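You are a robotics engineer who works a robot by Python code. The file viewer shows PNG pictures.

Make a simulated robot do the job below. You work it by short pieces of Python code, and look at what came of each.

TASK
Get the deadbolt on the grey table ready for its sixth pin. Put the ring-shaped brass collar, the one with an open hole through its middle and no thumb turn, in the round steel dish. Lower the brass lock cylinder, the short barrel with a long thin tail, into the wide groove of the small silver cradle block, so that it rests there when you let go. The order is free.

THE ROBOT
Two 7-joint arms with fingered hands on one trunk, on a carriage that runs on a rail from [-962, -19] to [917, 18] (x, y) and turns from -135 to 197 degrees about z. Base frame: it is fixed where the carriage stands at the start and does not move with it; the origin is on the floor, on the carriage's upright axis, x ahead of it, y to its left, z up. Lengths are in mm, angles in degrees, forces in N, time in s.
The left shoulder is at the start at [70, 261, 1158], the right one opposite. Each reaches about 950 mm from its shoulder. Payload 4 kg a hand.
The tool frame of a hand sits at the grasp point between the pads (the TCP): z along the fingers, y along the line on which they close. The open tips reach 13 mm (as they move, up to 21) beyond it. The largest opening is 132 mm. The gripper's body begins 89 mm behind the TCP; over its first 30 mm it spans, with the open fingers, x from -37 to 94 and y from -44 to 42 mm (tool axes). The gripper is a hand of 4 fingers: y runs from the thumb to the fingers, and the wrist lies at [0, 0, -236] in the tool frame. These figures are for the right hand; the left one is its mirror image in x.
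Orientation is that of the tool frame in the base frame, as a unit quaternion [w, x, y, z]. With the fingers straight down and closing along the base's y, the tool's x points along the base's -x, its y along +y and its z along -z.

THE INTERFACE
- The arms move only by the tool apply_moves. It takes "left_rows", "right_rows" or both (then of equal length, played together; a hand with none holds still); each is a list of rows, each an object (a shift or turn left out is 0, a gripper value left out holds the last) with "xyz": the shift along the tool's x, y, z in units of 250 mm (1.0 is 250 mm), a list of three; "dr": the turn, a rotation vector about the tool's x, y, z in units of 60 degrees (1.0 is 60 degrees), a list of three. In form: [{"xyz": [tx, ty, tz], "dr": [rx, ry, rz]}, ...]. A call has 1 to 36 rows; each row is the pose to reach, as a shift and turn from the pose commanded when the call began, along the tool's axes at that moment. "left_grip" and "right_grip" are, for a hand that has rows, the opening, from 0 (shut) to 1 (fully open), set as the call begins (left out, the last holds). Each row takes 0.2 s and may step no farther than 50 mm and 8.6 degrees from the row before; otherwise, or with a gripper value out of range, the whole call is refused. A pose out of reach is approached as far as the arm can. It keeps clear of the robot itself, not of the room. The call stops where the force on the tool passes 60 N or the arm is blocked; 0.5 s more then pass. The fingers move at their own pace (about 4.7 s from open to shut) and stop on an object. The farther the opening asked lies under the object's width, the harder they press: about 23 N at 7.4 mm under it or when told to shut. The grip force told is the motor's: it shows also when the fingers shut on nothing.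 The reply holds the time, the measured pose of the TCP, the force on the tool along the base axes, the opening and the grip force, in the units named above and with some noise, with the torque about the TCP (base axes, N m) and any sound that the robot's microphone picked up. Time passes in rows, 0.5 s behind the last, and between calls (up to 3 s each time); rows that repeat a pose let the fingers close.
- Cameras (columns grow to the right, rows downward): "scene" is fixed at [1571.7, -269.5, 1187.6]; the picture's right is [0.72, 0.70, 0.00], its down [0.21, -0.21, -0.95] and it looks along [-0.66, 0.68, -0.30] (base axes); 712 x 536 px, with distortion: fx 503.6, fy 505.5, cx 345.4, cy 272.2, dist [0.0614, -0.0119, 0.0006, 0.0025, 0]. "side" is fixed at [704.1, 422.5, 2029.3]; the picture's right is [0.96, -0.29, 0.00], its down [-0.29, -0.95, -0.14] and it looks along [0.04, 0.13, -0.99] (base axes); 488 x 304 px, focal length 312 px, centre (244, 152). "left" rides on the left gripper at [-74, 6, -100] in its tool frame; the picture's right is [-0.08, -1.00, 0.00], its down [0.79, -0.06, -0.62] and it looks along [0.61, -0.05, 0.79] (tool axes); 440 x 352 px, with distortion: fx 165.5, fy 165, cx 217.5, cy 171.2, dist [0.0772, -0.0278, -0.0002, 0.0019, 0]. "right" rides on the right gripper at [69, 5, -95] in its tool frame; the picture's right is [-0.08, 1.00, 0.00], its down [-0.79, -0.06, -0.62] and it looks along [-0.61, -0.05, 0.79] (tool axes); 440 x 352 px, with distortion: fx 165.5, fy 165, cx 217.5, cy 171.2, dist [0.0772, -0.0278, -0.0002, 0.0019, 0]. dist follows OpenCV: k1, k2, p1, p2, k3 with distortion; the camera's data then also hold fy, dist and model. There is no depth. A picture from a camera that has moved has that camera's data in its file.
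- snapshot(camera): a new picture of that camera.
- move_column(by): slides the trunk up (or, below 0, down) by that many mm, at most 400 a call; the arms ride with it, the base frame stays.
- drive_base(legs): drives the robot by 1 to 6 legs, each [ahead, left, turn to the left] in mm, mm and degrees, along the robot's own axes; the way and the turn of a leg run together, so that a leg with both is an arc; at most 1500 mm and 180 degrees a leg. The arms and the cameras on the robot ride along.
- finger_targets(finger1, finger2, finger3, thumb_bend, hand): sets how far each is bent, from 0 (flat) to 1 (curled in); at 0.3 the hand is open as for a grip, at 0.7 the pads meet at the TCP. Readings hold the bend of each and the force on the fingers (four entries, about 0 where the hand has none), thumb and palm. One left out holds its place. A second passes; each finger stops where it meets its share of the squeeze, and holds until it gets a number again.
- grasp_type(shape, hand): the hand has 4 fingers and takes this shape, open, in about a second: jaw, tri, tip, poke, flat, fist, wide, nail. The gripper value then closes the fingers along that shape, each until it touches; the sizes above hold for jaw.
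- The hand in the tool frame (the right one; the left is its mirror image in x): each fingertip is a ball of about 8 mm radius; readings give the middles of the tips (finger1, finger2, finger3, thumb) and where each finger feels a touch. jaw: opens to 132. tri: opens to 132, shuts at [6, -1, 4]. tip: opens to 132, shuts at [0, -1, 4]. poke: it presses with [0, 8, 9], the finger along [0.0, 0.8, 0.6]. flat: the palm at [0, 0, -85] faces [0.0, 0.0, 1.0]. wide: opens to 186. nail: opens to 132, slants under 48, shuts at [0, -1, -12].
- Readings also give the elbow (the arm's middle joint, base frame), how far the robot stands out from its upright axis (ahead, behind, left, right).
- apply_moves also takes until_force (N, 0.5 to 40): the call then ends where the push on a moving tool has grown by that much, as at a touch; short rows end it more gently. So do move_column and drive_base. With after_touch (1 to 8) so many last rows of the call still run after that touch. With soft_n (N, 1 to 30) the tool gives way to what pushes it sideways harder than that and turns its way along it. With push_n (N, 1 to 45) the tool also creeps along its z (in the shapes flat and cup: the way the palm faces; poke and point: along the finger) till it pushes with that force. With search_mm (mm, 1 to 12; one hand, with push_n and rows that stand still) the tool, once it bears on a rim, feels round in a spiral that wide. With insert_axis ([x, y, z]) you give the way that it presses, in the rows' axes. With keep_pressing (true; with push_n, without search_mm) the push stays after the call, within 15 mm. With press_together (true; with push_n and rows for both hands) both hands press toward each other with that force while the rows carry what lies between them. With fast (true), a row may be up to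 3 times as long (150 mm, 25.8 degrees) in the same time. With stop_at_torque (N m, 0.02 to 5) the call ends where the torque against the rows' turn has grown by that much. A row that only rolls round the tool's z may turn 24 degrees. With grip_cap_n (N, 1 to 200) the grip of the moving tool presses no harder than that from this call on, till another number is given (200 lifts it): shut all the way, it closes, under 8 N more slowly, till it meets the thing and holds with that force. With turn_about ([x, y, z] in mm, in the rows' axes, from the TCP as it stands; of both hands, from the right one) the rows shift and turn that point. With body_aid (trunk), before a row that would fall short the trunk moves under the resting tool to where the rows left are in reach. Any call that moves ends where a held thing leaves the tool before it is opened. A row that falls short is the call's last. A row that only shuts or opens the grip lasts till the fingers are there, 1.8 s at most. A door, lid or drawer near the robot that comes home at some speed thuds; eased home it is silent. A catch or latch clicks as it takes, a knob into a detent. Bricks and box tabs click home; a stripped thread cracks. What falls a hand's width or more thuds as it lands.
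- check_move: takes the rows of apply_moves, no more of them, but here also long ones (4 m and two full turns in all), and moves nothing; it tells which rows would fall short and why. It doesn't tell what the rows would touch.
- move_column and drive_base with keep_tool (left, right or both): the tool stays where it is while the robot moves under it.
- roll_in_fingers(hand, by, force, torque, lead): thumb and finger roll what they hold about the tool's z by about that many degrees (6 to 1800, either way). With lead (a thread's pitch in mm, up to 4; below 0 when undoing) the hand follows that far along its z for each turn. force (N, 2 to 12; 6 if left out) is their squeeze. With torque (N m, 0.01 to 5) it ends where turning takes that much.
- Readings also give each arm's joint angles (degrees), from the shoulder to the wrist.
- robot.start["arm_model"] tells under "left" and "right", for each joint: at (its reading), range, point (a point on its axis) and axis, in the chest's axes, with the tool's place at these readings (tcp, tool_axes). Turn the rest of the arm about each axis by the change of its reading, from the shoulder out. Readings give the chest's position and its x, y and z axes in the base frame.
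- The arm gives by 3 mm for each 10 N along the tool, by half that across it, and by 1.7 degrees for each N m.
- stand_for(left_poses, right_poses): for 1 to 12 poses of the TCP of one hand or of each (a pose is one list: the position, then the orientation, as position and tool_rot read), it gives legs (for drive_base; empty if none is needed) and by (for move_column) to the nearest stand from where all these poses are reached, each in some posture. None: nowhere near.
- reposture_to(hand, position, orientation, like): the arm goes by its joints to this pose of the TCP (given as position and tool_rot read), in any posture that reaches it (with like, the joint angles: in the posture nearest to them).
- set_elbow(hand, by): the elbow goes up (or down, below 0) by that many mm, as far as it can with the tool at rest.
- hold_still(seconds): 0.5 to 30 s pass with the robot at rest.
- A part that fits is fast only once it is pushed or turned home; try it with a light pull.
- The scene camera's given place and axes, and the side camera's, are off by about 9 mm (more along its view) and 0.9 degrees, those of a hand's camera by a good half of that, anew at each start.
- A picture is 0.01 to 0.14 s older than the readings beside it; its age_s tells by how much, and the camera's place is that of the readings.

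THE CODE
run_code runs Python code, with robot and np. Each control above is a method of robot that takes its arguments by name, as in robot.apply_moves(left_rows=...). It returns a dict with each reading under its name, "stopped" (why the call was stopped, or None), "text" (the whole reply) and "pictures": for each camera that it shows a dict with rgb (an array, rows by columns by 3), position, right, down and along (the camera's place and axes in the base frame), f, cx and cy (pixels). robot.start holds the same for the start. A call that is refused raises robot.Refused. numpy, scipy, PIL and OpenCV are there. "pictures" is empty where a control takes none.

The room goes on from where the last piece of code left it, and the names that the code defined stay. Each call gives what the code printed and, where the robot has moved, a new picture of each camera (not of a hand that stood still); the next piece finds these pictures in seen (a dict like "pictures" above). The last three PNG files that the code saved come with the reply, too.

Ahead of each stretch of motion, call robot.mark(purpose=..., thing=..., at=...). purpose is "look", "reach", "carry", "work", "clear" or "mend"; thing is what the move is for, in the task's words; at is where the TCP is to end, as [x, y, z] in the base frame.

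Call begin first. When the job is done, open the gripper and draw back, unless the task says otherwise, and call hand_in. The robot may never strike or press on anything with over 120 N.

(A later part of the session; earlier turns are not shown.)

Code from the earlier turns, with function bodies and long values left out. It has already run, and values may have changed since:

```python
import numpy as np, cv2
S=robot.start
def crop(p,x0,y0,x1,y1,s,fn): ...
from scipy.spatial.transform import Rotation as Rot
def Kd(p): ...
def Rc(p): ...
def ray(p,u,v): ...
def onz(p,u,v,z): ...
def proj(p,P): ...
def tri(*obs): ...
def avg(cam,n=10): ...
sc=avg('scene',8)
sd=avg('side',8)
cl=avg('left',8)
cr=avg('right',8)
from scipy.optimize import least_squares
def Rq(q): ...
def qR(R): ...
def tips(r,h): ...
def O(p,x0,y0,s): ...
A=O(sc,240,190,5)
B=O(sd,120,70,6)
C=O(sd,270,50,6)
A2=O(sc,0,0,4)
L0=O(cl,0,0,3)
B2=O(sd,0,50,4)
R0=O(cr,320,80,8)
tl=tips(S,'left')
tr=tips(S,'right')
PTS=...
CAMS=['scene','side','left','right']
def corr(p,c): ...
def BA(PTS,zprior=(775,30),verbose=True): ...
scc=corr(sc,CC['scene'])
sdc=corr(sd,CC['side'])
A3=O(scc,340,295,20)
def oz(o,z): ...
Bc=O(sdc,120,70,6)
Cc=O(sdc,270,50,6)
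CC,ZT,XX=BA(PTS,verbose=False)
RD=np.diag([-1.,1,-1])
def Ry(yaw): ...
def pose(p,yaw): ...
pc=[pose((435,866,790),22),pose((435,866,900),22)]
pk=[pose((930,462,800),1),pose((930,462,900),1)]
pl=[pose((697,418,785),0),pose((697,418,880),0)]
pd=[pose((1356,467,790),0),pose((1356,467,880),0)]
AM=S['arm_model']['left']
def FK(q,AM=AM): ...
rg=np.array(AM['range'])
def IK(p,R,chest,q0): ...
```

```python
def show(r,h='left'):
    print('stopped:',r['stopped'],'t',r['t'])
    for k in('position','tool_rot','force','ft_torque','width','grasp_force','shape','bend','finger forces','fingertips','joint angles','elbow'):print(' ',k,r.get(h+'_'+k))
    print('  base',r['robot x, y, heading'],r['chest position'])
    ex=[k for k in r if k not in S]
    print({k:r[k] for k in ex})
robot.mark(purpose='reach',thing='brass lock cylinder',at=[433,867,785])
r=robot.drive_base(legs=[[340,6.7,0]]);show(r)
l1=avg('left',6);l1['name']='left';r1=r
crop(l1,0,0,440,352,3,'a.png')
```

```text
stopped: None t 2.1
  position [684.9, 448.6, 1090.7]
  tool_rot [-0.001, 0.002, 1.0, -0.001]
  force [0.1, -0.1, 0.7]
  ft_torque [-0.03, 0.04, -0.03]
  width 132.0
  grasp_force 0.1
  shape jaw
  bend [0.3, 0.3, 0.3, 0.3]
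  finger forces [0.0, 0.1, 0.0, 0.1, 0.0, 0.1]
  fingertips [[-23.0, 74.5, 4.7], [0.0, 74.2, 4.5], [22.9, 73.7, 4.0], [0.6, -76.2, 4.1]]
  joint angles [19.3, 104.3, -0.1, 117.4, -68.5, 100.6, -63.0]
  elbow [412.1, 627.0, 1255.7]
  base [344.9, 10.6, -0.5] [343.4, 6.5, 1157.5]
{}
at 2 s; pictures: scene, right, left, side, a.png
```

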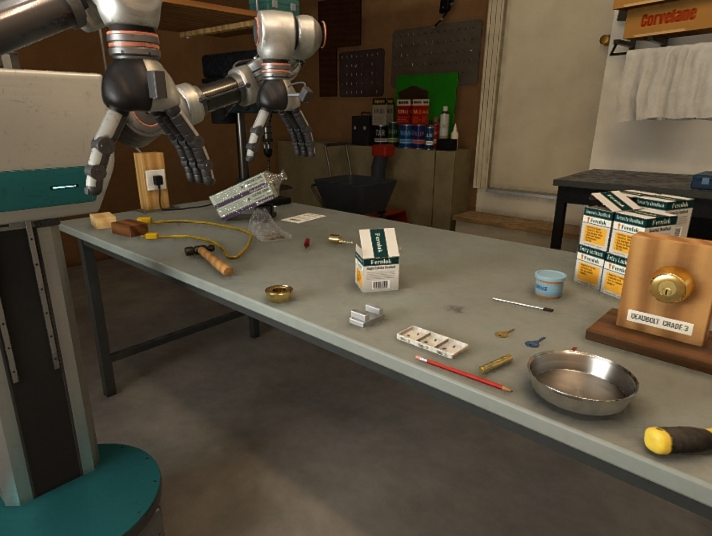

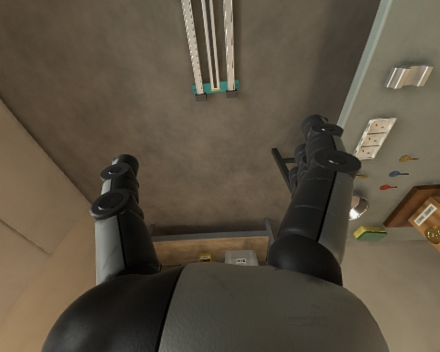

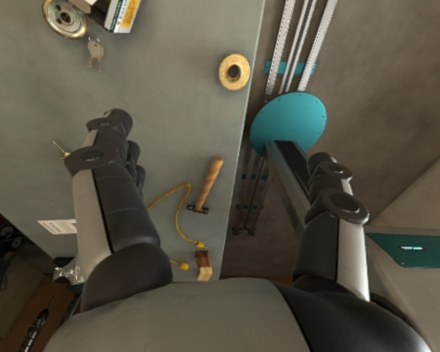

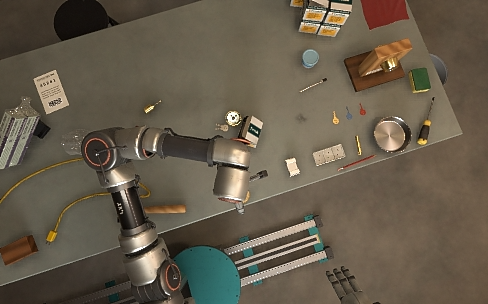

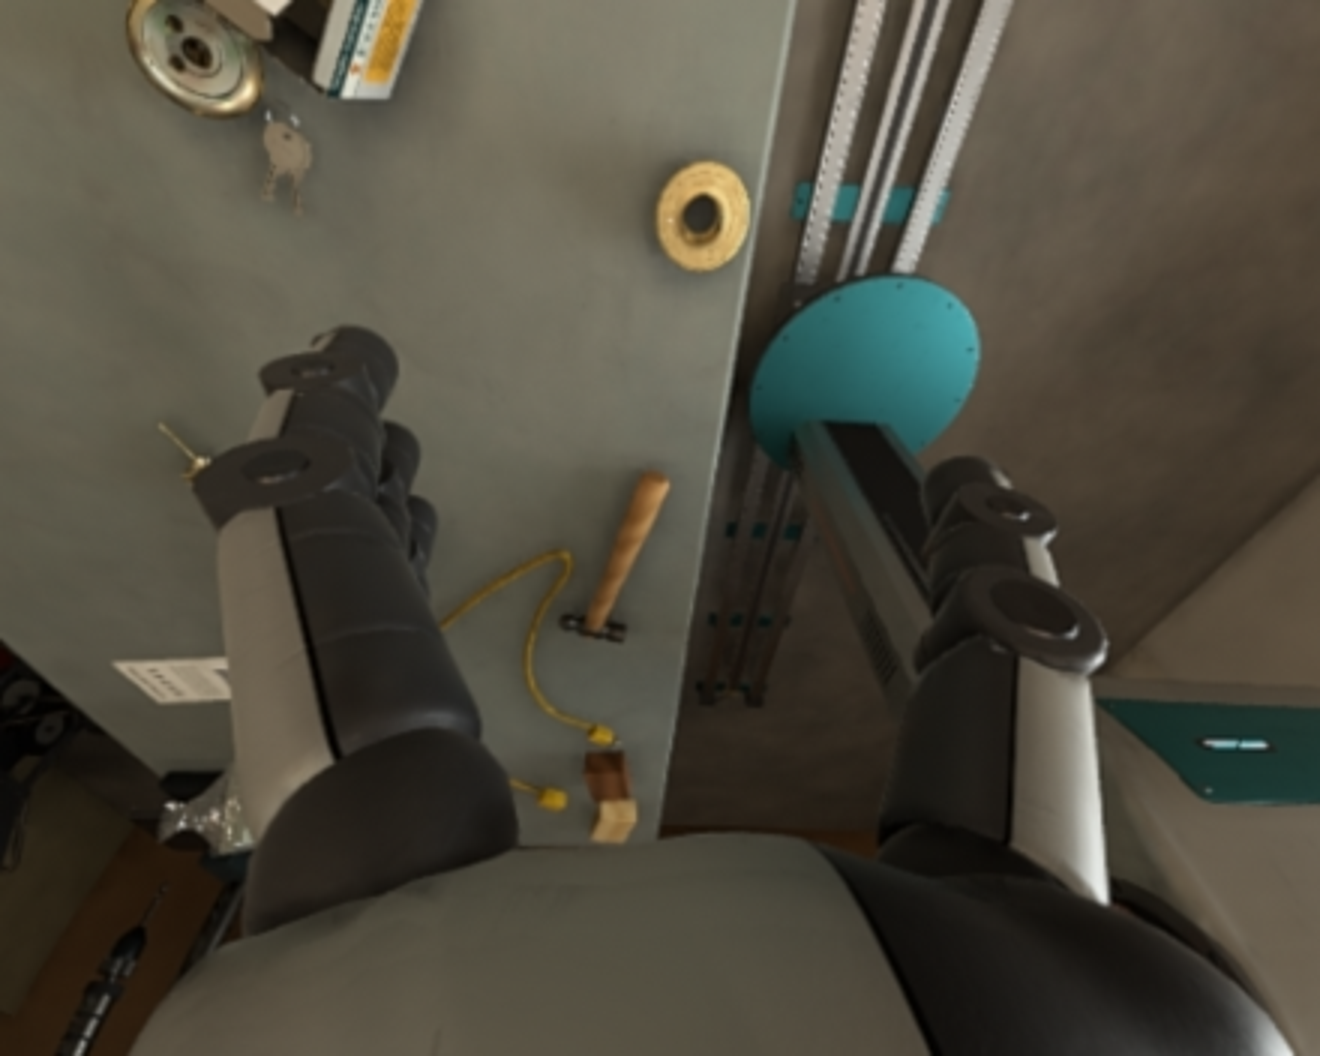

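```python
sc1=avg('scene',6);sc1['name']='scene';sd1=avg('side',6);sd1['name']='side';cr1=avg('right',6);cr1['name']='right'
crop(cr1,340,50,440,200,8,'a.png')
crop(sc1,70,90,330,210,5,'b.png')
crop(sd1,210,140,380,304,6,'c.png')
print(proj(corr(sc1,CC['scene']),tips(r1,'left')),proj(corr(sc1,CC['scene']),tips(r1,'right')))
print((proj(corr(sd1,CC['side']),tips(r1,'right'))-[210,140]+.5)*6)
```

```text
[[311.98753808 152.95811854]
 [305.0913555  152.26821884]
 [298.32790385 151.46729412]
 [250.83964881 156.57895854]] [[192.35550403 176.91928694]
 [200.7250206  178.52311597]
 [209.6746782  179.9038409 ]
 [ 93.90173245 188.76412635]]
[[ 714.57072866  802.31388962]
 [ 758.84653858  787.46098836]
 [ 805.13483126  772.53810666]
 [ 861.77876088 1099.50034535]]
at 2 s; pictures: a.png, b.png, c.png
```

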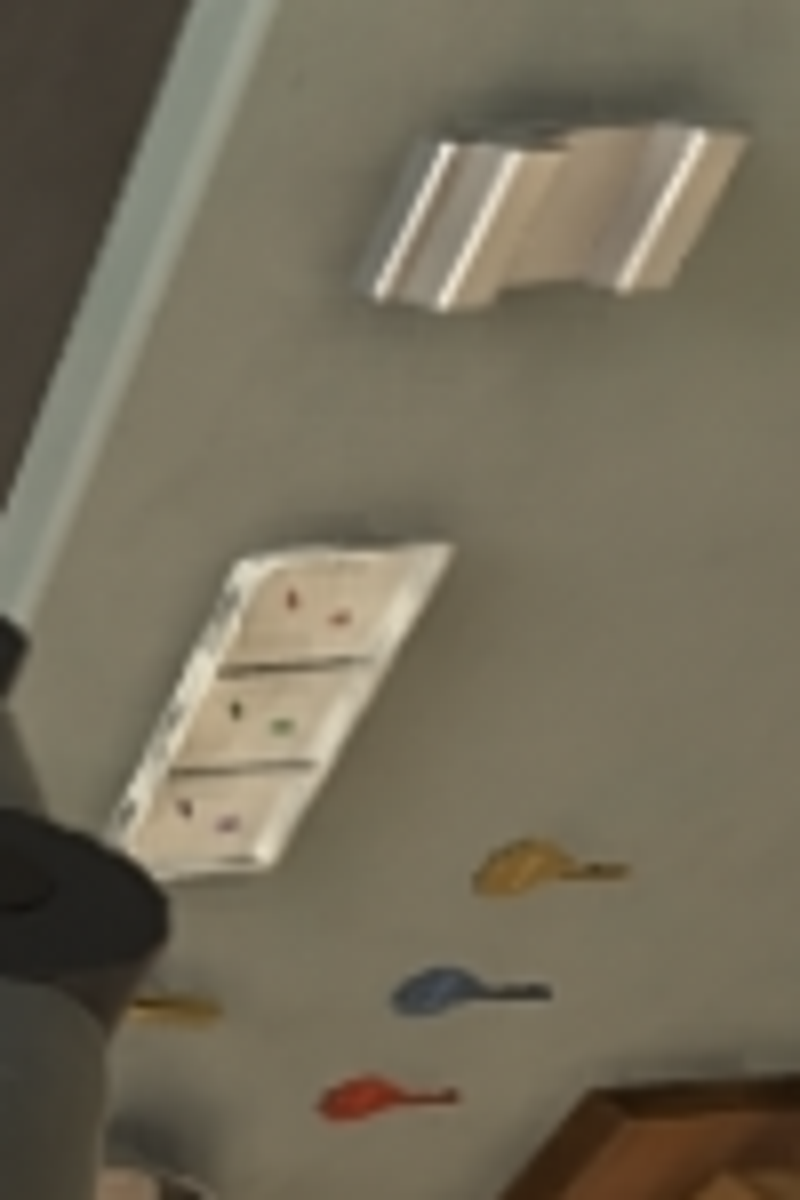

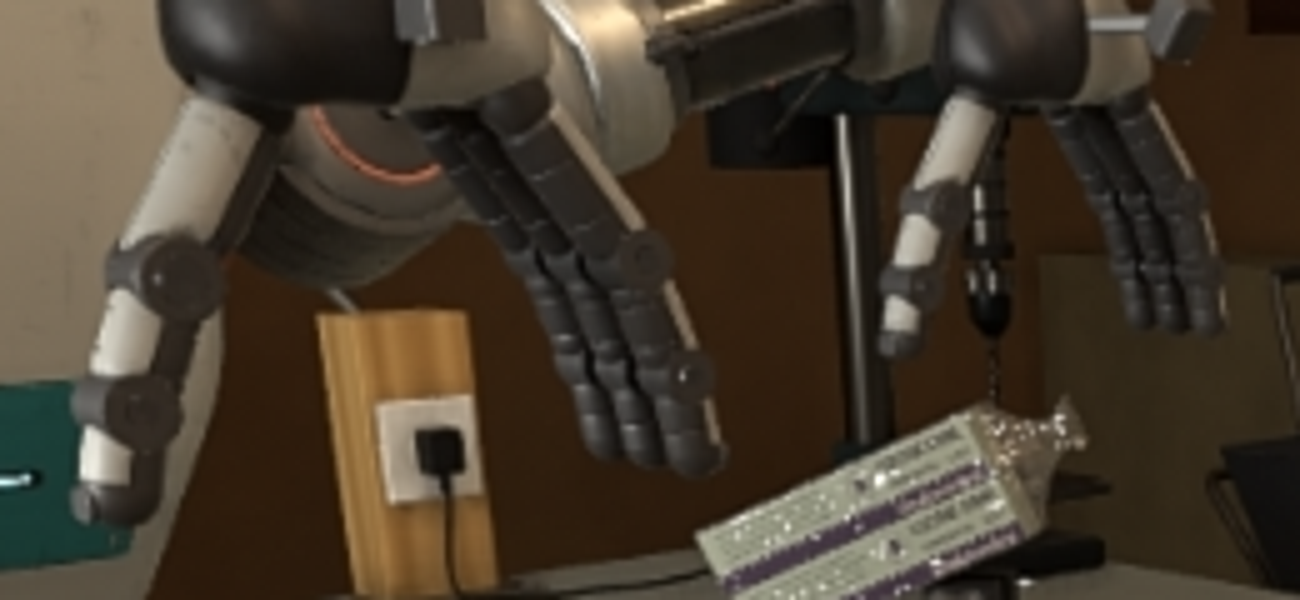

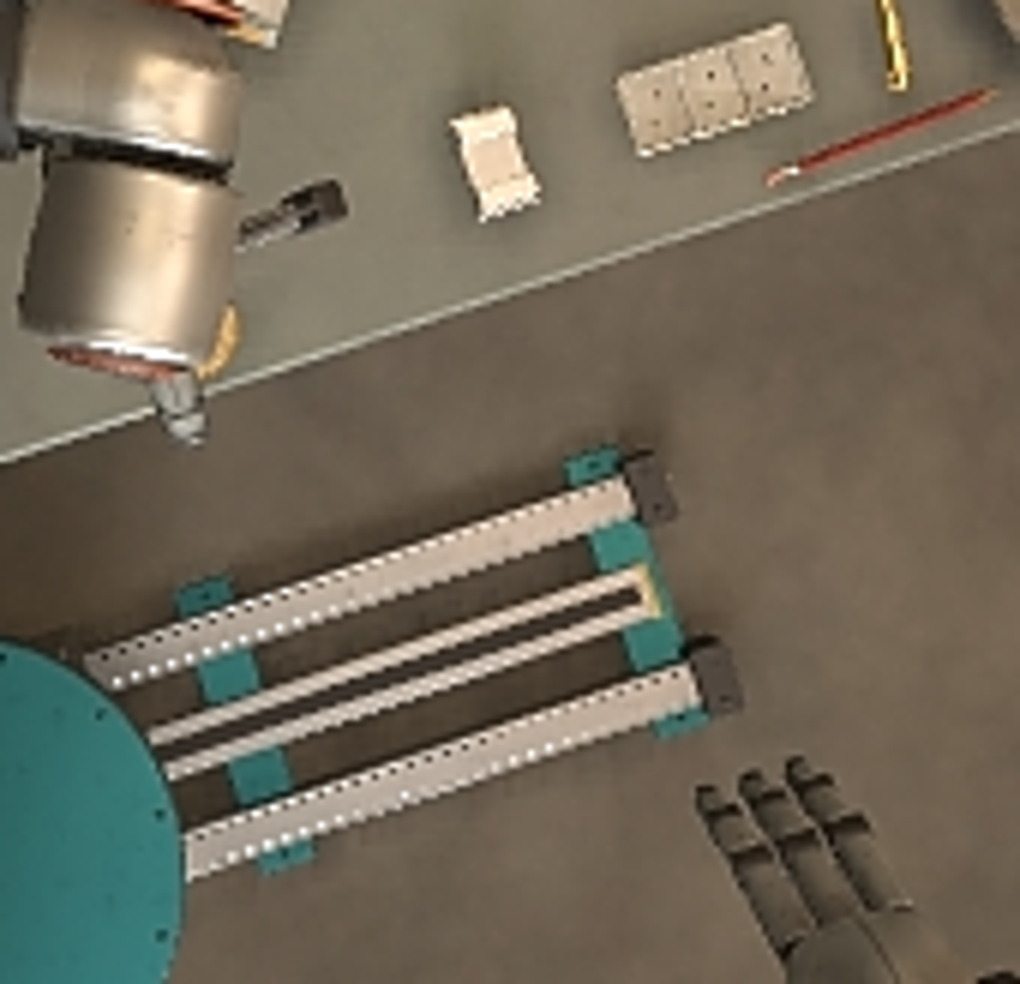

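```python
L1=O(l1,0,0,3);R1=O(cr1,340,50,8);S1=O(sc1,70,90,5);D1=O(sd1,210,140,6);A4=O(sc,340,295,20)
tl=tips(r1,'left');tr=tips(r1,'right')
PTS['collar']['o'].append(L1(703,217))
PTS['tail']['o'].append(L1(160,424))
PTS['hamend']['o'].append(L1(656,481))
PTS['plug1']['o'].append(L1(600,735));PTS['plug2']['o'].append(L1(553,799))
PTS['card3']['o'].append(L1(111,662));PTS['card4']['o'].append(L1(157,703))
PTS.update({
'rf1b':dict(o=[S1(606,439,1),D1(712,805,1)],X=tr[0]),
'rf3b':dict(o=[S1(695,451,1),D1(802,776,1)],X=tr[2]),
'rthb':dict(o=[S1(120,498,1)],X=tr[3]),
'lthb':dict(o=[S1(902,340,1),D1(190,430,1)],X=tl[3]),
'lf1b':dict(o=[S1(1207,318,1)],X=tl[0]),
'k1':dict(o=[A4(187,462),R1(449,143)]),
'k2':dict(o=[A4(462,567),R1(377,300)]),
'k3':dict(o=[A4(222,315),R1(515,152)]),
'k4':dict(o=[A4(505,408),R1(441,311)]),
'k5':dict(o=[A4(508,195),R1(700,128)]),
'k6':dict(o=[A4(790,283),R1(621,293)]),
'pinr':dict(o=[A(890,720),R1(340,619),C(297,633)],h=(3,1.5)),
'ping':dict(o=[A(977,750),R1(282,726),C(351,615)],h=(3,1.5)),
'pinp':dict(o=[A(1021,793),R1(185,808),C(405,627)],h=(3,1.5)),
})
CC,ZT,XX=BA(PTS,verbose=False)
print({k:XX[k].round(1) for k in('collar','cyl','tail','k1','k2','k3','k4','k5','k6')})
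from scipy.interpolate import CubicSpline
def mkrows(r,pts,Rg,step=42,rstep=7,nmin=2,h='left',hold=0,ease=True):
    p0=np.array(r[h+'_position']);R0=Rq(r[h+'_tool_rot'])
    P=np.array([p0]+[np.array(p,float) for p in pts])
    # bezier through control points
    from math import comb
    ts=np.linspace(0,1,400);n=len(P)-1
    Cv=sum(comb(n,i)*((1-ts)**(n-i)*ts**i)[:,None]*P[i] for i in range(n+1))
    s=np.r_[0,np.cumsum(np.linalg.norm(np.diff(Cv,axis=0),axis=1))]
    rv=Rot.from_matrix(R0.T@Rg).as_rotvec(degrees=True)
    N=nmin
    while True:
        w=np.ones(N)
        if ease and N>=3:
            w[0]=w[-1]=.5
            if N>=6:w[0]=w[-1]=.35;w[1]=w[-2]=.75
        w/=w.sum()
        if w.max()*s[-1]<=step and w.max()*np.linalg.norm(rv)<=rstep:break
        N+=1
    rows=[];path=[]
    for f in np.cumsum(w):
        p=np.array([np.interp(f*s[-1],s,Cv[:,k]) for k in range(3)]);path.append(p)
        rows.append({'xyz':(R0.T@(p-p0)/250).tolist(),'dr':(rv*f/60).tolist()})
    return rows+[rows[-1]]*hold,np.array(path)
d=XX['tail']-XX['cyl'];print(np.degrees(np.arctan2(d[1],d[0])))
tg=np.r_[XX['cyl'][:2],850]
rows,path=mkrows(r,[tg+[0,0,130],tg],Ry(22))
ck=robot.check_move(left_rows=rows);print(len(rows),ck['text'])
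```

```text
{'scene': [4.21, 1.55, -1.39, -0.79, 0.22, 0.32], 'side': [-0.6, 0.82, -8.11, -0.33, 0.35, 0.1], 'left': [-4.44, 2.79, -1.36, -0.63, 0.29, -0.06], 'right': [2.08, 2.2, -5.85, -0.16, 0.61, 0.2]} zt 760.6 +- 2.1
{'collar': array([699.4, 418.4, 784.2]), 'cyl': array([431.6, 869.6, 775.9]), 'tail': array([489.2, 893.2, 768.4]), 'k1': array([911.9, 431.5, 771.9]), 'k2': array([949.6, 432.6, 771.6]), 'k3': array([912.4, 436.2, 787. ]), 'k4': array([950., 438., 787.]), 'k5': array([910.4, 482.4, 785.9]), 'k6': array([949.1, 483.8, 786.9])}
22.279454844490406
16 every row is in reach
left fingertips at the last pose, as now bent (base frame): [[423.0, 947.0, 846.0], [402.0, 939.0, 846.0], [380.0, 930.0, 845.0], [458.0, 799.0, 846.0]]
at 2 s; pictures: scene, side
```

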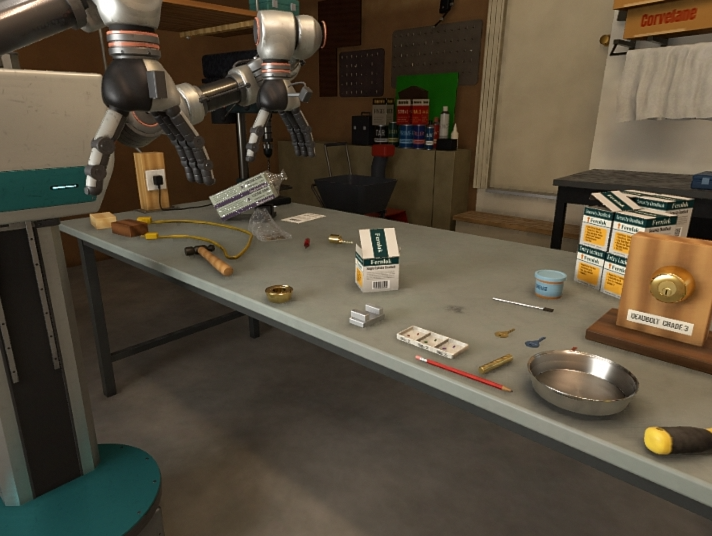

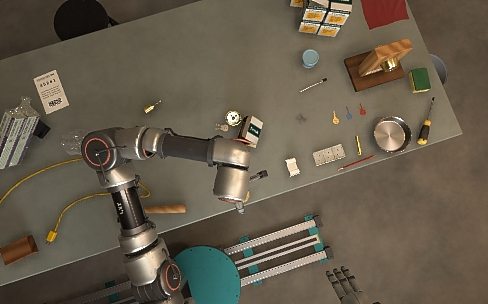

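```python
robot.mark(purpose='reach',thing='brass lock cylinder',at=[432,869,790])
r=robot.grasp_type(shape='tip',hand='left')
tg=np.r_[XX['cyl'][:2],845]
rows,path=mkrows(r,[tg+[0,0,130],tg],Ry(22))
r=robot.apply_moves(left_rows=rows,left_grip=52/132);show(r)
l2=avg('left',6);l2['name']='left';r2=r
sc2=avg('scene',6);sc2['name']='scene'
crop(l2,110,40,330,220,6,'a.png')
crop(sc2,290,160,400,260,10,'b.png')
```

```text
stopped: None t 6.5
  position [430.9, 867.9, 845.4]
  tool_rot [-0.002, -0.188, 0.982, 0.001]
  force [-0.5, -0.7, -0.3]
  ft_torque [0.01, 0.0, 0.03]
  width 52.1
  grasp_force 0.0
  shape tip
  bend [0.01, 0.55, 0.01, 0.54]
  finger forces [0.1, 0.0, 0.0, 0.0, 0.0, 0.0]
  fingertips [[-22.9, 103.0, -12.0], [0.1, 34.6, 5.7], [23.2, 102.7, -11.7], [-0.6, -35.2, 2.9]]
  joint angles [74.4, 119.7, -105.5, 61.7, -68.3, 68.7, -131.1]
  elbow [258.3, 606.9, 1192.7]
  base [344.7, 10.7, -0.5] [339.5, 6.3, 1156.6]
{"left joints allow a turn about the tool's z of": [40.0, -360.0]}
at 7 s; pictures: scene, left, side, a.png, b.png
```

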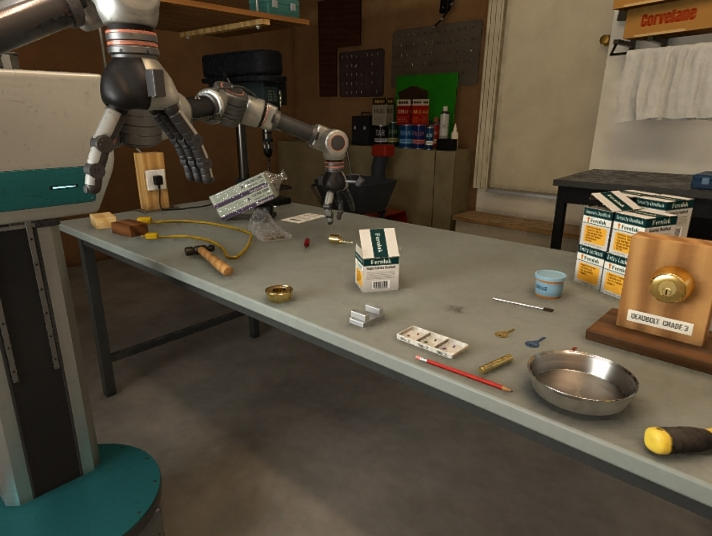

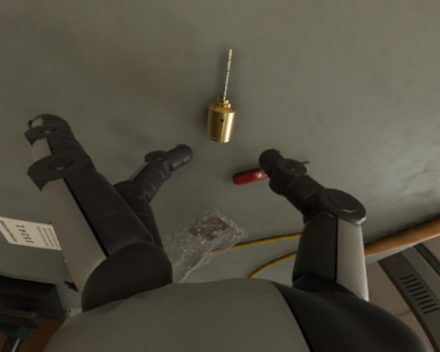

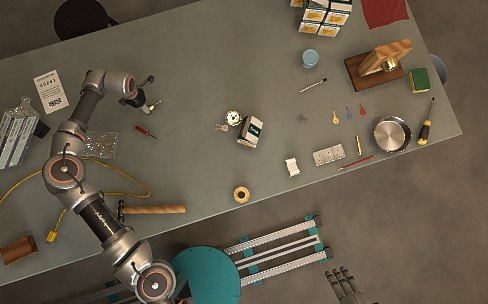

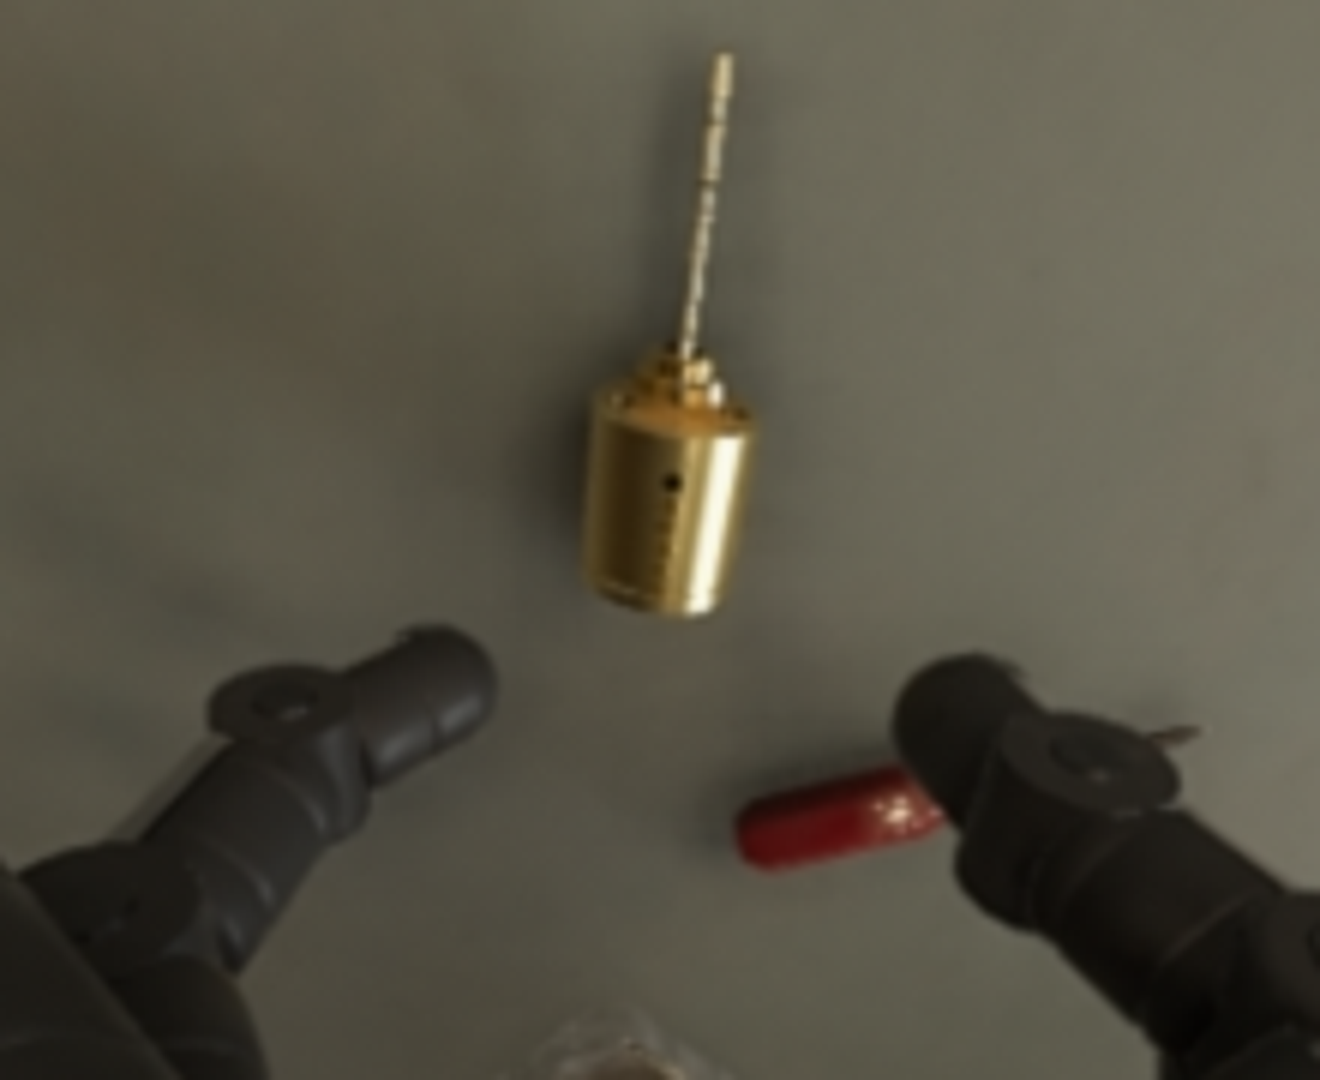

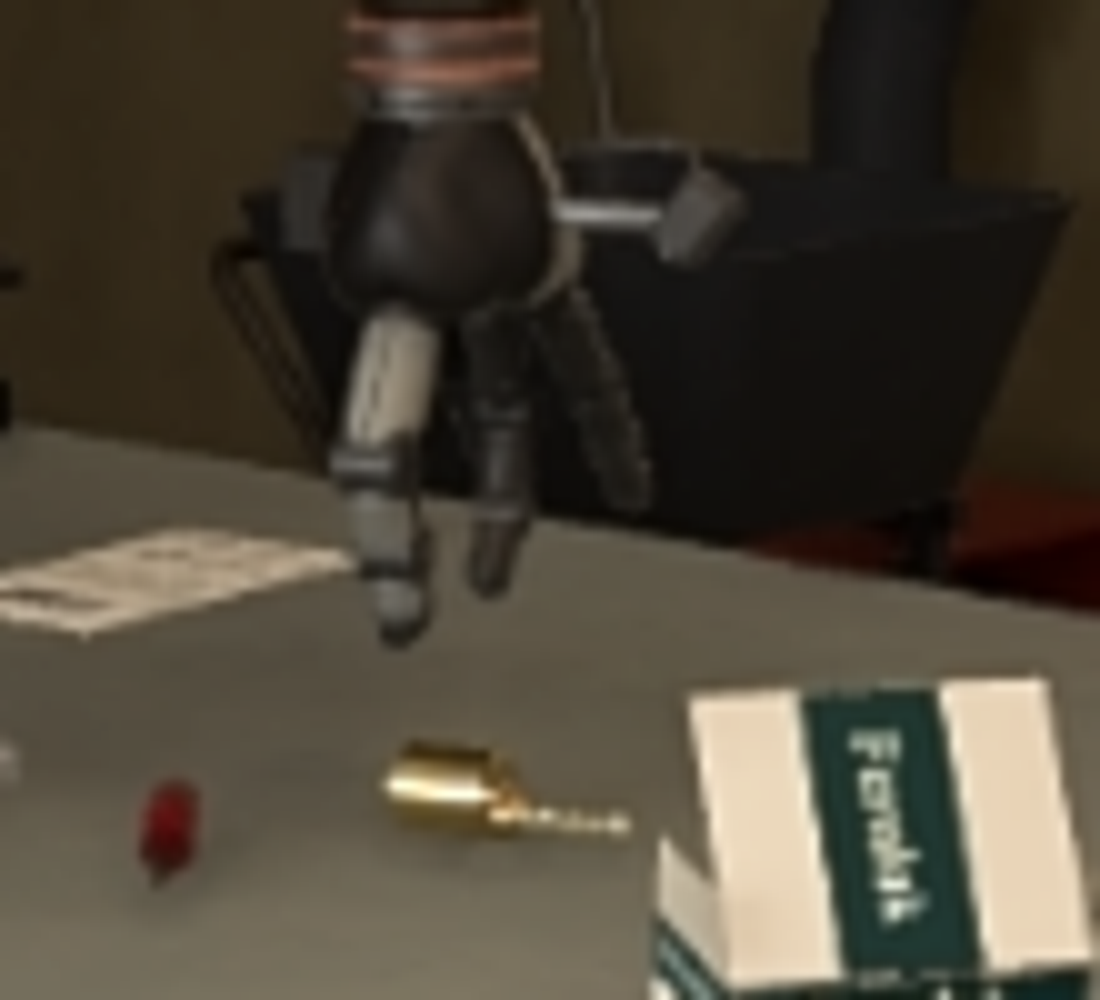

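```python
L2=O(l2,110,40,6);S2=O(sc2,290,160,10)
tl=tips(r2,'left')
PTS['tail']['o'].append(L2(723,58))
PTS['cyl']['o'].append(L2(668,497))
PTS['sdtip']['o'].append(L2(1199,731))
PTS.update({'lf2c':dict(o=[L2(438,681,.4),S2(489,579,.5)],X=tl[1],sX=.7),'lthc':dict(o=[L2(961,719,.4),S2(403,622,.5)],X=tl[3],sX=.7)})
CC,ZT,XX=BA(PTS,verbose=True)
l2c=corr(l2,CC['left']);Lc=O(l2c,110,40,6)
zc=ZT+14.5
e=[oz(Lc(*q),zc) for q in((592,405),(584,575),(760,420),(735,590))];print(e)
print('width',np.linalg.norm(e[0]-e[2]),np.linalg.norm(e[1]-e[3]))
t=[oz(Lc(*q),ZT+29) for q in((676,434),(672,483),(660,616))];print('top',t,(t[0]+t[2])/2,np.linalg.norm(t[0]-t[2]))
a,b=oz(Lc(723,58),ZT+9),oz(Lc(688,355),ZT+9);print(a,b,np.degrees(np.arctan2(*(a-b)[1::-1])))
```

```text
collar [699.4 419.3 784.6] [('scene', [0.3, 0.9]), ('side', [0.1, 0.2]), ('right', [0.5, 0.4]), ('left', [0.3, 0.5])]
cyl [431.3 870.9 777.1] [('scene', [0.6, 0.1]), ('side', [-0.4, 0.1]), ('left', [0.1, 0.1])]
tail [489.7 892.2 770.6] [('scene', [-0.3, -0.0]), ('side', [0.2, -0.2]), ('left', [0.1, 0.1]), ('left', [-0.0, -0.1])]
sdtip [431.5 739.3 768.7] [('scene', [0.2, 0.4]), ('side', [0.2, 0.5]), ('left', [0.1, -0.1]), ('left', [-0.2, -0.0])]
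sdhandle [380.8 790.2 771.1] [('scene', [-0.1, 0.4]), ('side', [0.3, 0.3]), ('left', [-0.5, 0.4])]
penend [1104.   400.9  765.8] [('scene', [0.1, -0.2]), ('side', [0.1, 0.2])]
pentip [1278.1  413.   765.9] [('scene', [-0.6, -0.2]), ('side', [0.7, -0.4])]
stain [1029.   649.5  762.1] [('scene', [0.1, -0.2]), ('side', [-0.1, 0.3])]
card1 [112.9 986.1 762.6] [('scene', [-0.2, -0.3]), ('side', [-0.1, 0.2]), ('left', [-0.2, -0.1])]
card2 [ 15.1 975.2 762.6] [('scene', [-0.9, -0.3]), ('side', [0.0, 0.0]), ('left', [-0.3, -0.2])]
card3 [  93.4 1156.3  762.6] [('scene', [0.1, 0.1]), ('side', [0.1, -0.1]), ('left', [0.1, 0.2])]
card4 [  -5.4 1144.6  762.7] [('scene', [0.3, 0.2]), ('side', [-0.2, -0.1]), ('left', [0.4, -0.3])]
plug1 [-65.9 483.8 771.3] [('scene', [0.1, 0.3]), ('side', [0.1, -0.1]), ('left', [0.0, 0.2]), ('left', [0.2, 0.3])]
plug2 [-301.3  571.8  777.6] [('scene', [-0.1, 0.1]), ('left', [-0.0, -0.2]), ('left', [-0.0, 0.3])]
hamend [468.3 433.3 776.4] [('scene', [-0.1, -0.1]), ('side', [-0.4, -0.2]), ('left', [0.2, -0.4])]
hamball [230.4 530.7 775.6] [('scene', [0.0, -0.0]), ('left', [0.0, 0.0])]
corner [-576.9  350.6  761.9] [('scene', [0.1, -0.3]), ('left', [0.2, 0.0])]
lthumb [ 340.2  367.2 1088.1] [('scene', [0.2, -0.0]), ('side', [-0.1, -0.2])]
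lf1 [ 363.5  518.5 1087.7] [('scene', [0.0, 0.2]), ('side', [-0.1, -0.2])]
rf3 [ 579.5  123.8 1088.4] [('scene', [-0.2, 0.0])]
rthumb [ 555.4  -26.2 1089.3] [('scene', [0.1, -0.2])]
rf1b [ 876.3  124.8 1085.8] [('scene', [0.3, -0.1]), ('side', [0.0, 0.2])]
rf3b [ 923.3  125.3 1086.3] [('scene', [-0.1, 0.2]), ('side', [0.2, -0.1])]
rthb [ 899.1  -23.5 1086.8] [('scene', [-0.3, -0.1])]
lthb [ 684.   372.1 1086.5] [('scene', [0.3, -0.3]), ('side', [-0.3, 0.1])]
lf1b [ 707.9  522.8 1086.1] [('scene', [0.4, 0.3])]
k1 [911.6 431.6 773.2] [('scene', [0.0, -0.0]), ('right', [-0.0, -0.0])]
k2 [949.3 432.7 772.8] [('scene', [0.2, -0.2]), ('right', [-0.2, -0.2])]
k3 [912.1 436.3 788.2] [('scene', [-0.0, 0.0]), ('right', [0.0, 0.0])]
k4 [949.7 438.2 788.2] [('scene', [0.0, -0.0]), ('right', [-0.0, -0.0])]
k5 [910.1 482.5 787.2] [('scene', [-0.1, 0.2]), ('right', [0.1, 0.1])]
k6 [948.8 483.8 788.2] [('scene', [0.1, -0.1]), ('right', [-0.1, -0.1])]
pinr [1051.   479.5  765.6] [('scene', [0.0, 0.2]), ('right', [0.1, -0.1]), ('side', [-0.0, 0.0])]
ping [1090.4  480.7  765.5] [('scene', [-0.0, 0.2]), ('right', [0.1, 0.0]), ('side', [-0.1, 0.0])]
pinp [1121.9  462.8  765.4] [('scene', [0.1, -0.0]), ('right', [-0.2, 0.1]), ('side', [-0.4, -0.1])]
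lf2c [418.1 899.7 839.9] [('left', [-0.1, -0.1]), ('scene', [-0.4, 0.1])]
lthc [444.5 835.5 842. ] [('left', [0.0, 0.0]), ('scene', [-0.0, -0.6])]
{'scene': [4.14, 1.77, 0.33, -0.72, 0.22, 0.25], 'side': [-0.71, 0.61, -8.34, -0.33, 0.35, 0.1], 'left': [-7.26, 2.09, -2.91, -0.77, 0.48, -0.01], 'right': [2.18, 2.35, -6.19, -0.17, 0.67, 0.22]} zt 762.1 +- 1.4
[array([439.7, 889.9, 776.6]), array([410.3, 878.2, 776.6]), array([450.2, 862.9, 776.6]), array([420.4, 850.7, 776.6])]
width 28.96981187374195 29.296074822405807
top [array([446.1, 877.5, 791.1]), array([438.7, 874.4, 791.1]), array([416. , 865. , 791.1])] [431.05 871.25 791.1 ] 32.592330386150685
[489.7 892.3 771.1] [452.7 878.1 771.1] 20.99599235188229
at 7 s; pictures: none, as the robot has not moved
```

```python
ax=np.array([np.cos(np.radians(21.3)),np.sin(np.radians(21.3)),0])
tg=np.array([430.8,870.9,788.3])+ax*1.5
robot.mark(purpose='reach',thing='brass lock cylinder',at=tg.round(1).tolist())
rows,path=mkrows(r,[tg],Ry(21.3),step=18)
r=robot.apply_moves(left_rows=rows);show(r)
l3=avg('left',6);l3['name']='left';r3=r
sc3=avg('scene',6);sc3['name']='scene'
crop(l3,110,40,330,220,6,'a.png')
crop(sc3,310,205,370,255,18,'b.png')
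```

```text
stopped: None t 8.0
  position [433.1, 872.0, 790.1]
  tool_rot [-0.001, -0.188, 0.982, 0.002]
  force [-0.1, 0.8, -0.2]
  ft_torque [0.0, 0.03, -0.01]
  width 52.1
  grasp_force 0.2
  shape tip
  bend [0.01, 0.55, 0.01, 0.54]
  finger forces [0.0, 0.0, 0.0, 0.0, 0.1, 0.1]
  fingertips [[-22.9, 103.0, -12.0], [0.1, 34.6, 5.7], [23.2, 102.7, -11.7], [-0.6, -35.2, 2.9]]
  joint angles [82.1, 116.0, -117.6, 57.3, -66.6, 63.4, -133.1]
  elbow [271.8, 614.6, 1162.8]
  base [344.7, 10.7, -0.5] [339.5, 6.2, 1156.5]
{"left joints allow a turn about the tool's z of": [40.0, -360.0]}
at 8 s; pictures: scene, left, side, a.png, b.png
```

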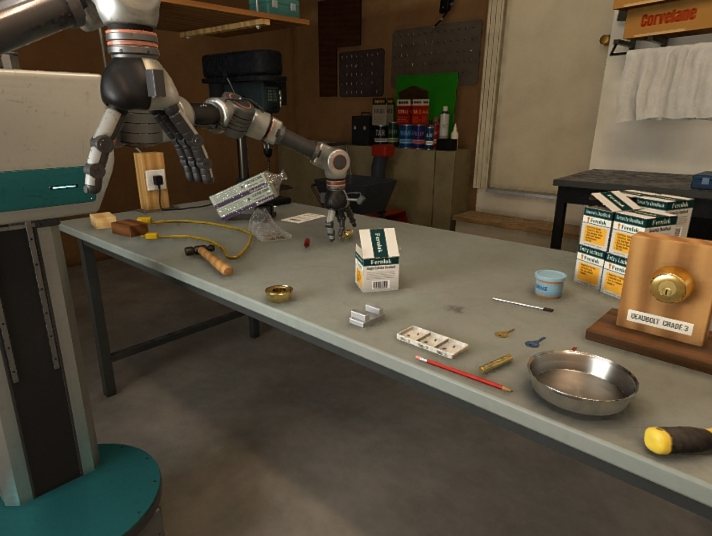

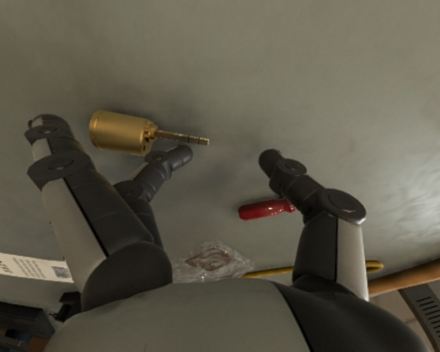

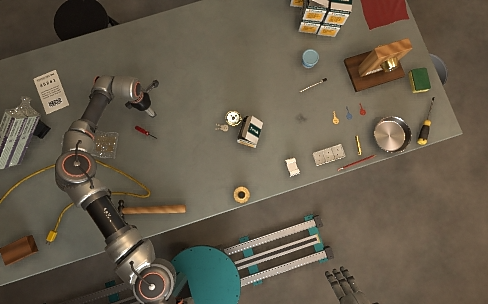

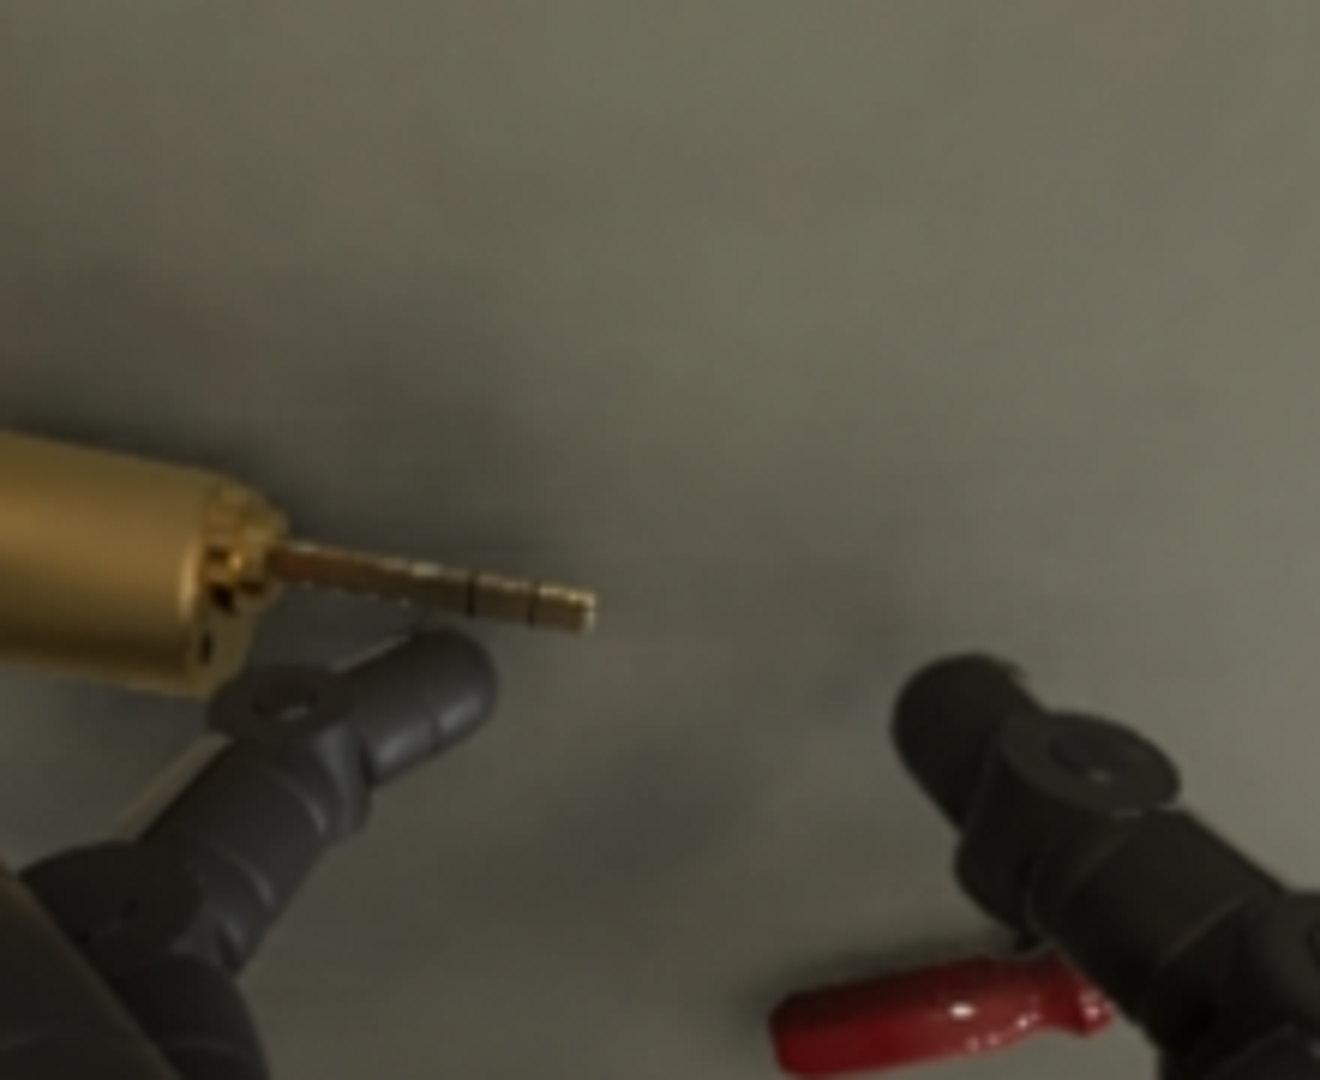

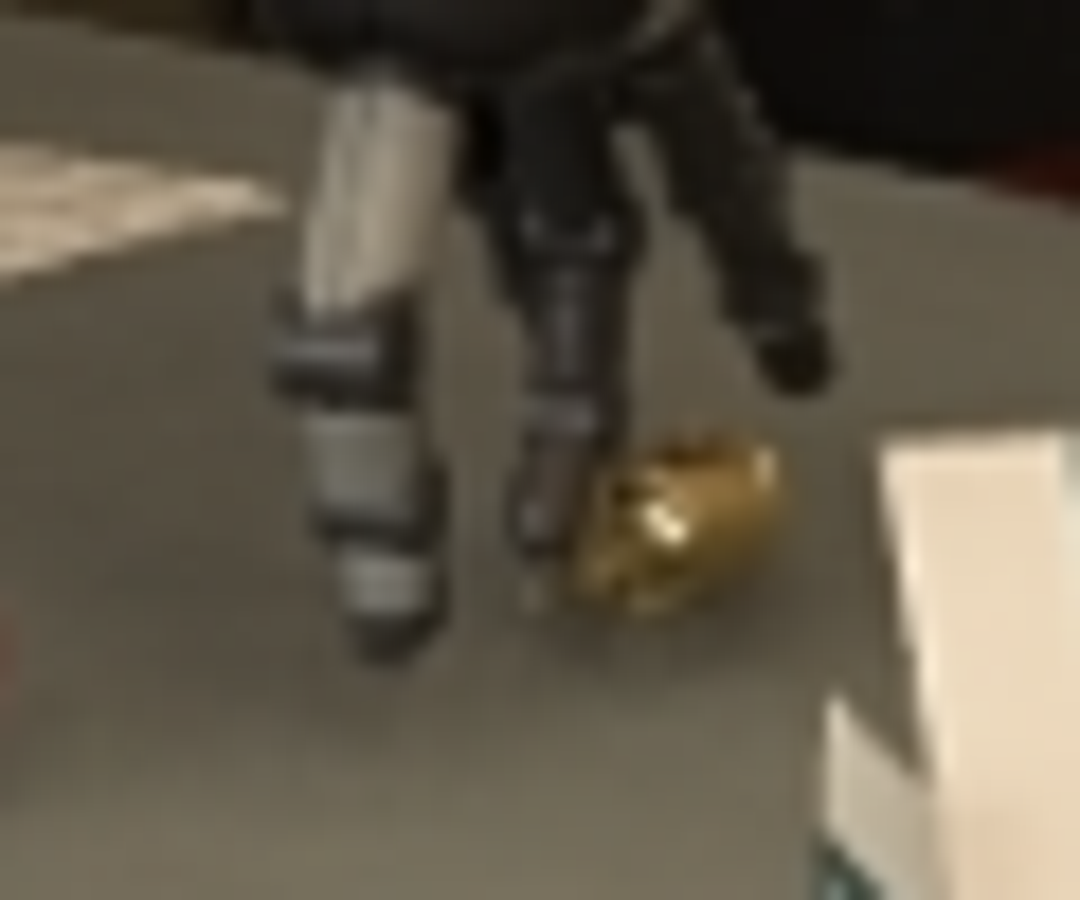

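```python
print(r3['text'])
l4=avg('left',6);l4['name']='left'
sc4=avg('scene',6);sc4['name']='scene';sd4=avg('side',6);sd4['name']='side'
print('diff',np.abs(l4['rgb'][100:165,80:220].astype(float)-l3['rgb'][100:165,80:220]).mean(),np.abs(l4['rgb'][100:165,80:220].astype(float)-r3['pictures']['left']['rgb'][100:165,80:220]).mean())
crop(l4,70,85,230,185,8,'a.png')
crop(sd4,110,65,190,145,12,'b.png')
crop(l4,0,180,440,300,3,'c.png')
```

```text
t: 8.0
left_position: [433.1, 872.0, 790.1]
left_tool_rot: [-0.001, -0.188, 0.982, 0.002]
left_force: [-0.1, 0.8, -0.2]
left_ft_torque: [0.0, 0.03, -0.01]
left_width: 52.1
left_grasp_force: 0.2
left_shape: tip
left_bend: [0.01, 0.55, 0.01, 0.54]
left_finger forces: [0.0, 0.0, 0.0, 0.0, 0.1, 0.1]
left_fingertips: [[-22.9, 103.0, -12.0], [0.1, 34.6, 5.7], [23.2, 102.7, -11.7], [-0.6, -35.2, 2.9]]
left_joint angles: [82.1, 116.0, -117.6, 57.3, -66.6, 63.4, -133.1]
left_elbow: [271.8, 614.6, 1162.8]
right_position: [897.7, 52.4, 1093.2]
right_tool_rot: [-0.001, 0.003, 1.0, 0.0]
right_force: [-1.3, -0.3, -0.9]
right_ft_torque: [-0.02, 0.01, -0.01]
right_width: 131.7
right_grasp_force: 0.0
right_shape: jaw
right_bend: [0.3, 0.3, 0.3, 0.3]
right_finger forces: [0.1, 0.1, 0.1, 0.0, 0.0, 0.0]
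right_fingertips: [[23.1, 73.9, 5.0], [0.1, 74.1, 5.2], [-23.8, 74.2, 4.9], [0.1, -75.1, 3.7]]
right_joint angles: [92.6, 1.6, -64.8, 87.1, 91.5, -115.4, -3.5]
right_elbow: [780.3, -240.4, 1187.3]
left joints allow a turn about the tool's z of: [40.0, -360.0]
trunk travel left (down, up): [-635.0, 305.0]
robot x, y, heading: [344.7, 10.7, -0.5]
stands out: [790.0, 1515.0, 984.0, 330.0]
chest position: [339.5, 6.2, 1156.5]
chest axes: [[1.0, -0.0047, 0.0], [0.0047, 1.0, 0.0002], [0.0, -0.0002, 1.0]]
Traceback (most recent call last):
  File "code12", line 5, in <module>
    print('diff',np.abs(l4['rgb'][100:165,80:220].astype(float)-l3['rgb'][100:165,80:220]).mean(),np.abs(l4['rgb'][100:165,80:220].astype(float)-r3['pictures']['left']['rgb'][100:165,80:220]).mean())
                                                                                                                                                 ~~~~~~~~~~~~~~^^^^^^^^
KeyError: 'left'
at 8 s; pictures: none, as the robot has not moved
```

```python
print('diff',np.abs(l4['rgb'][100:165,80:220].astype(float)-l3['rgb'][100:165,80:220]).mean())
crop(l4,70,85,230,185,8,'a.png')
crop(sd4,110,65,190,145,12,'b.png')
crop(l4,0,180,440,300,3,'c.png')
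```

```text
diff 1.121025641025641
at 8 s; pictures: a.png, b.png, c.png
```

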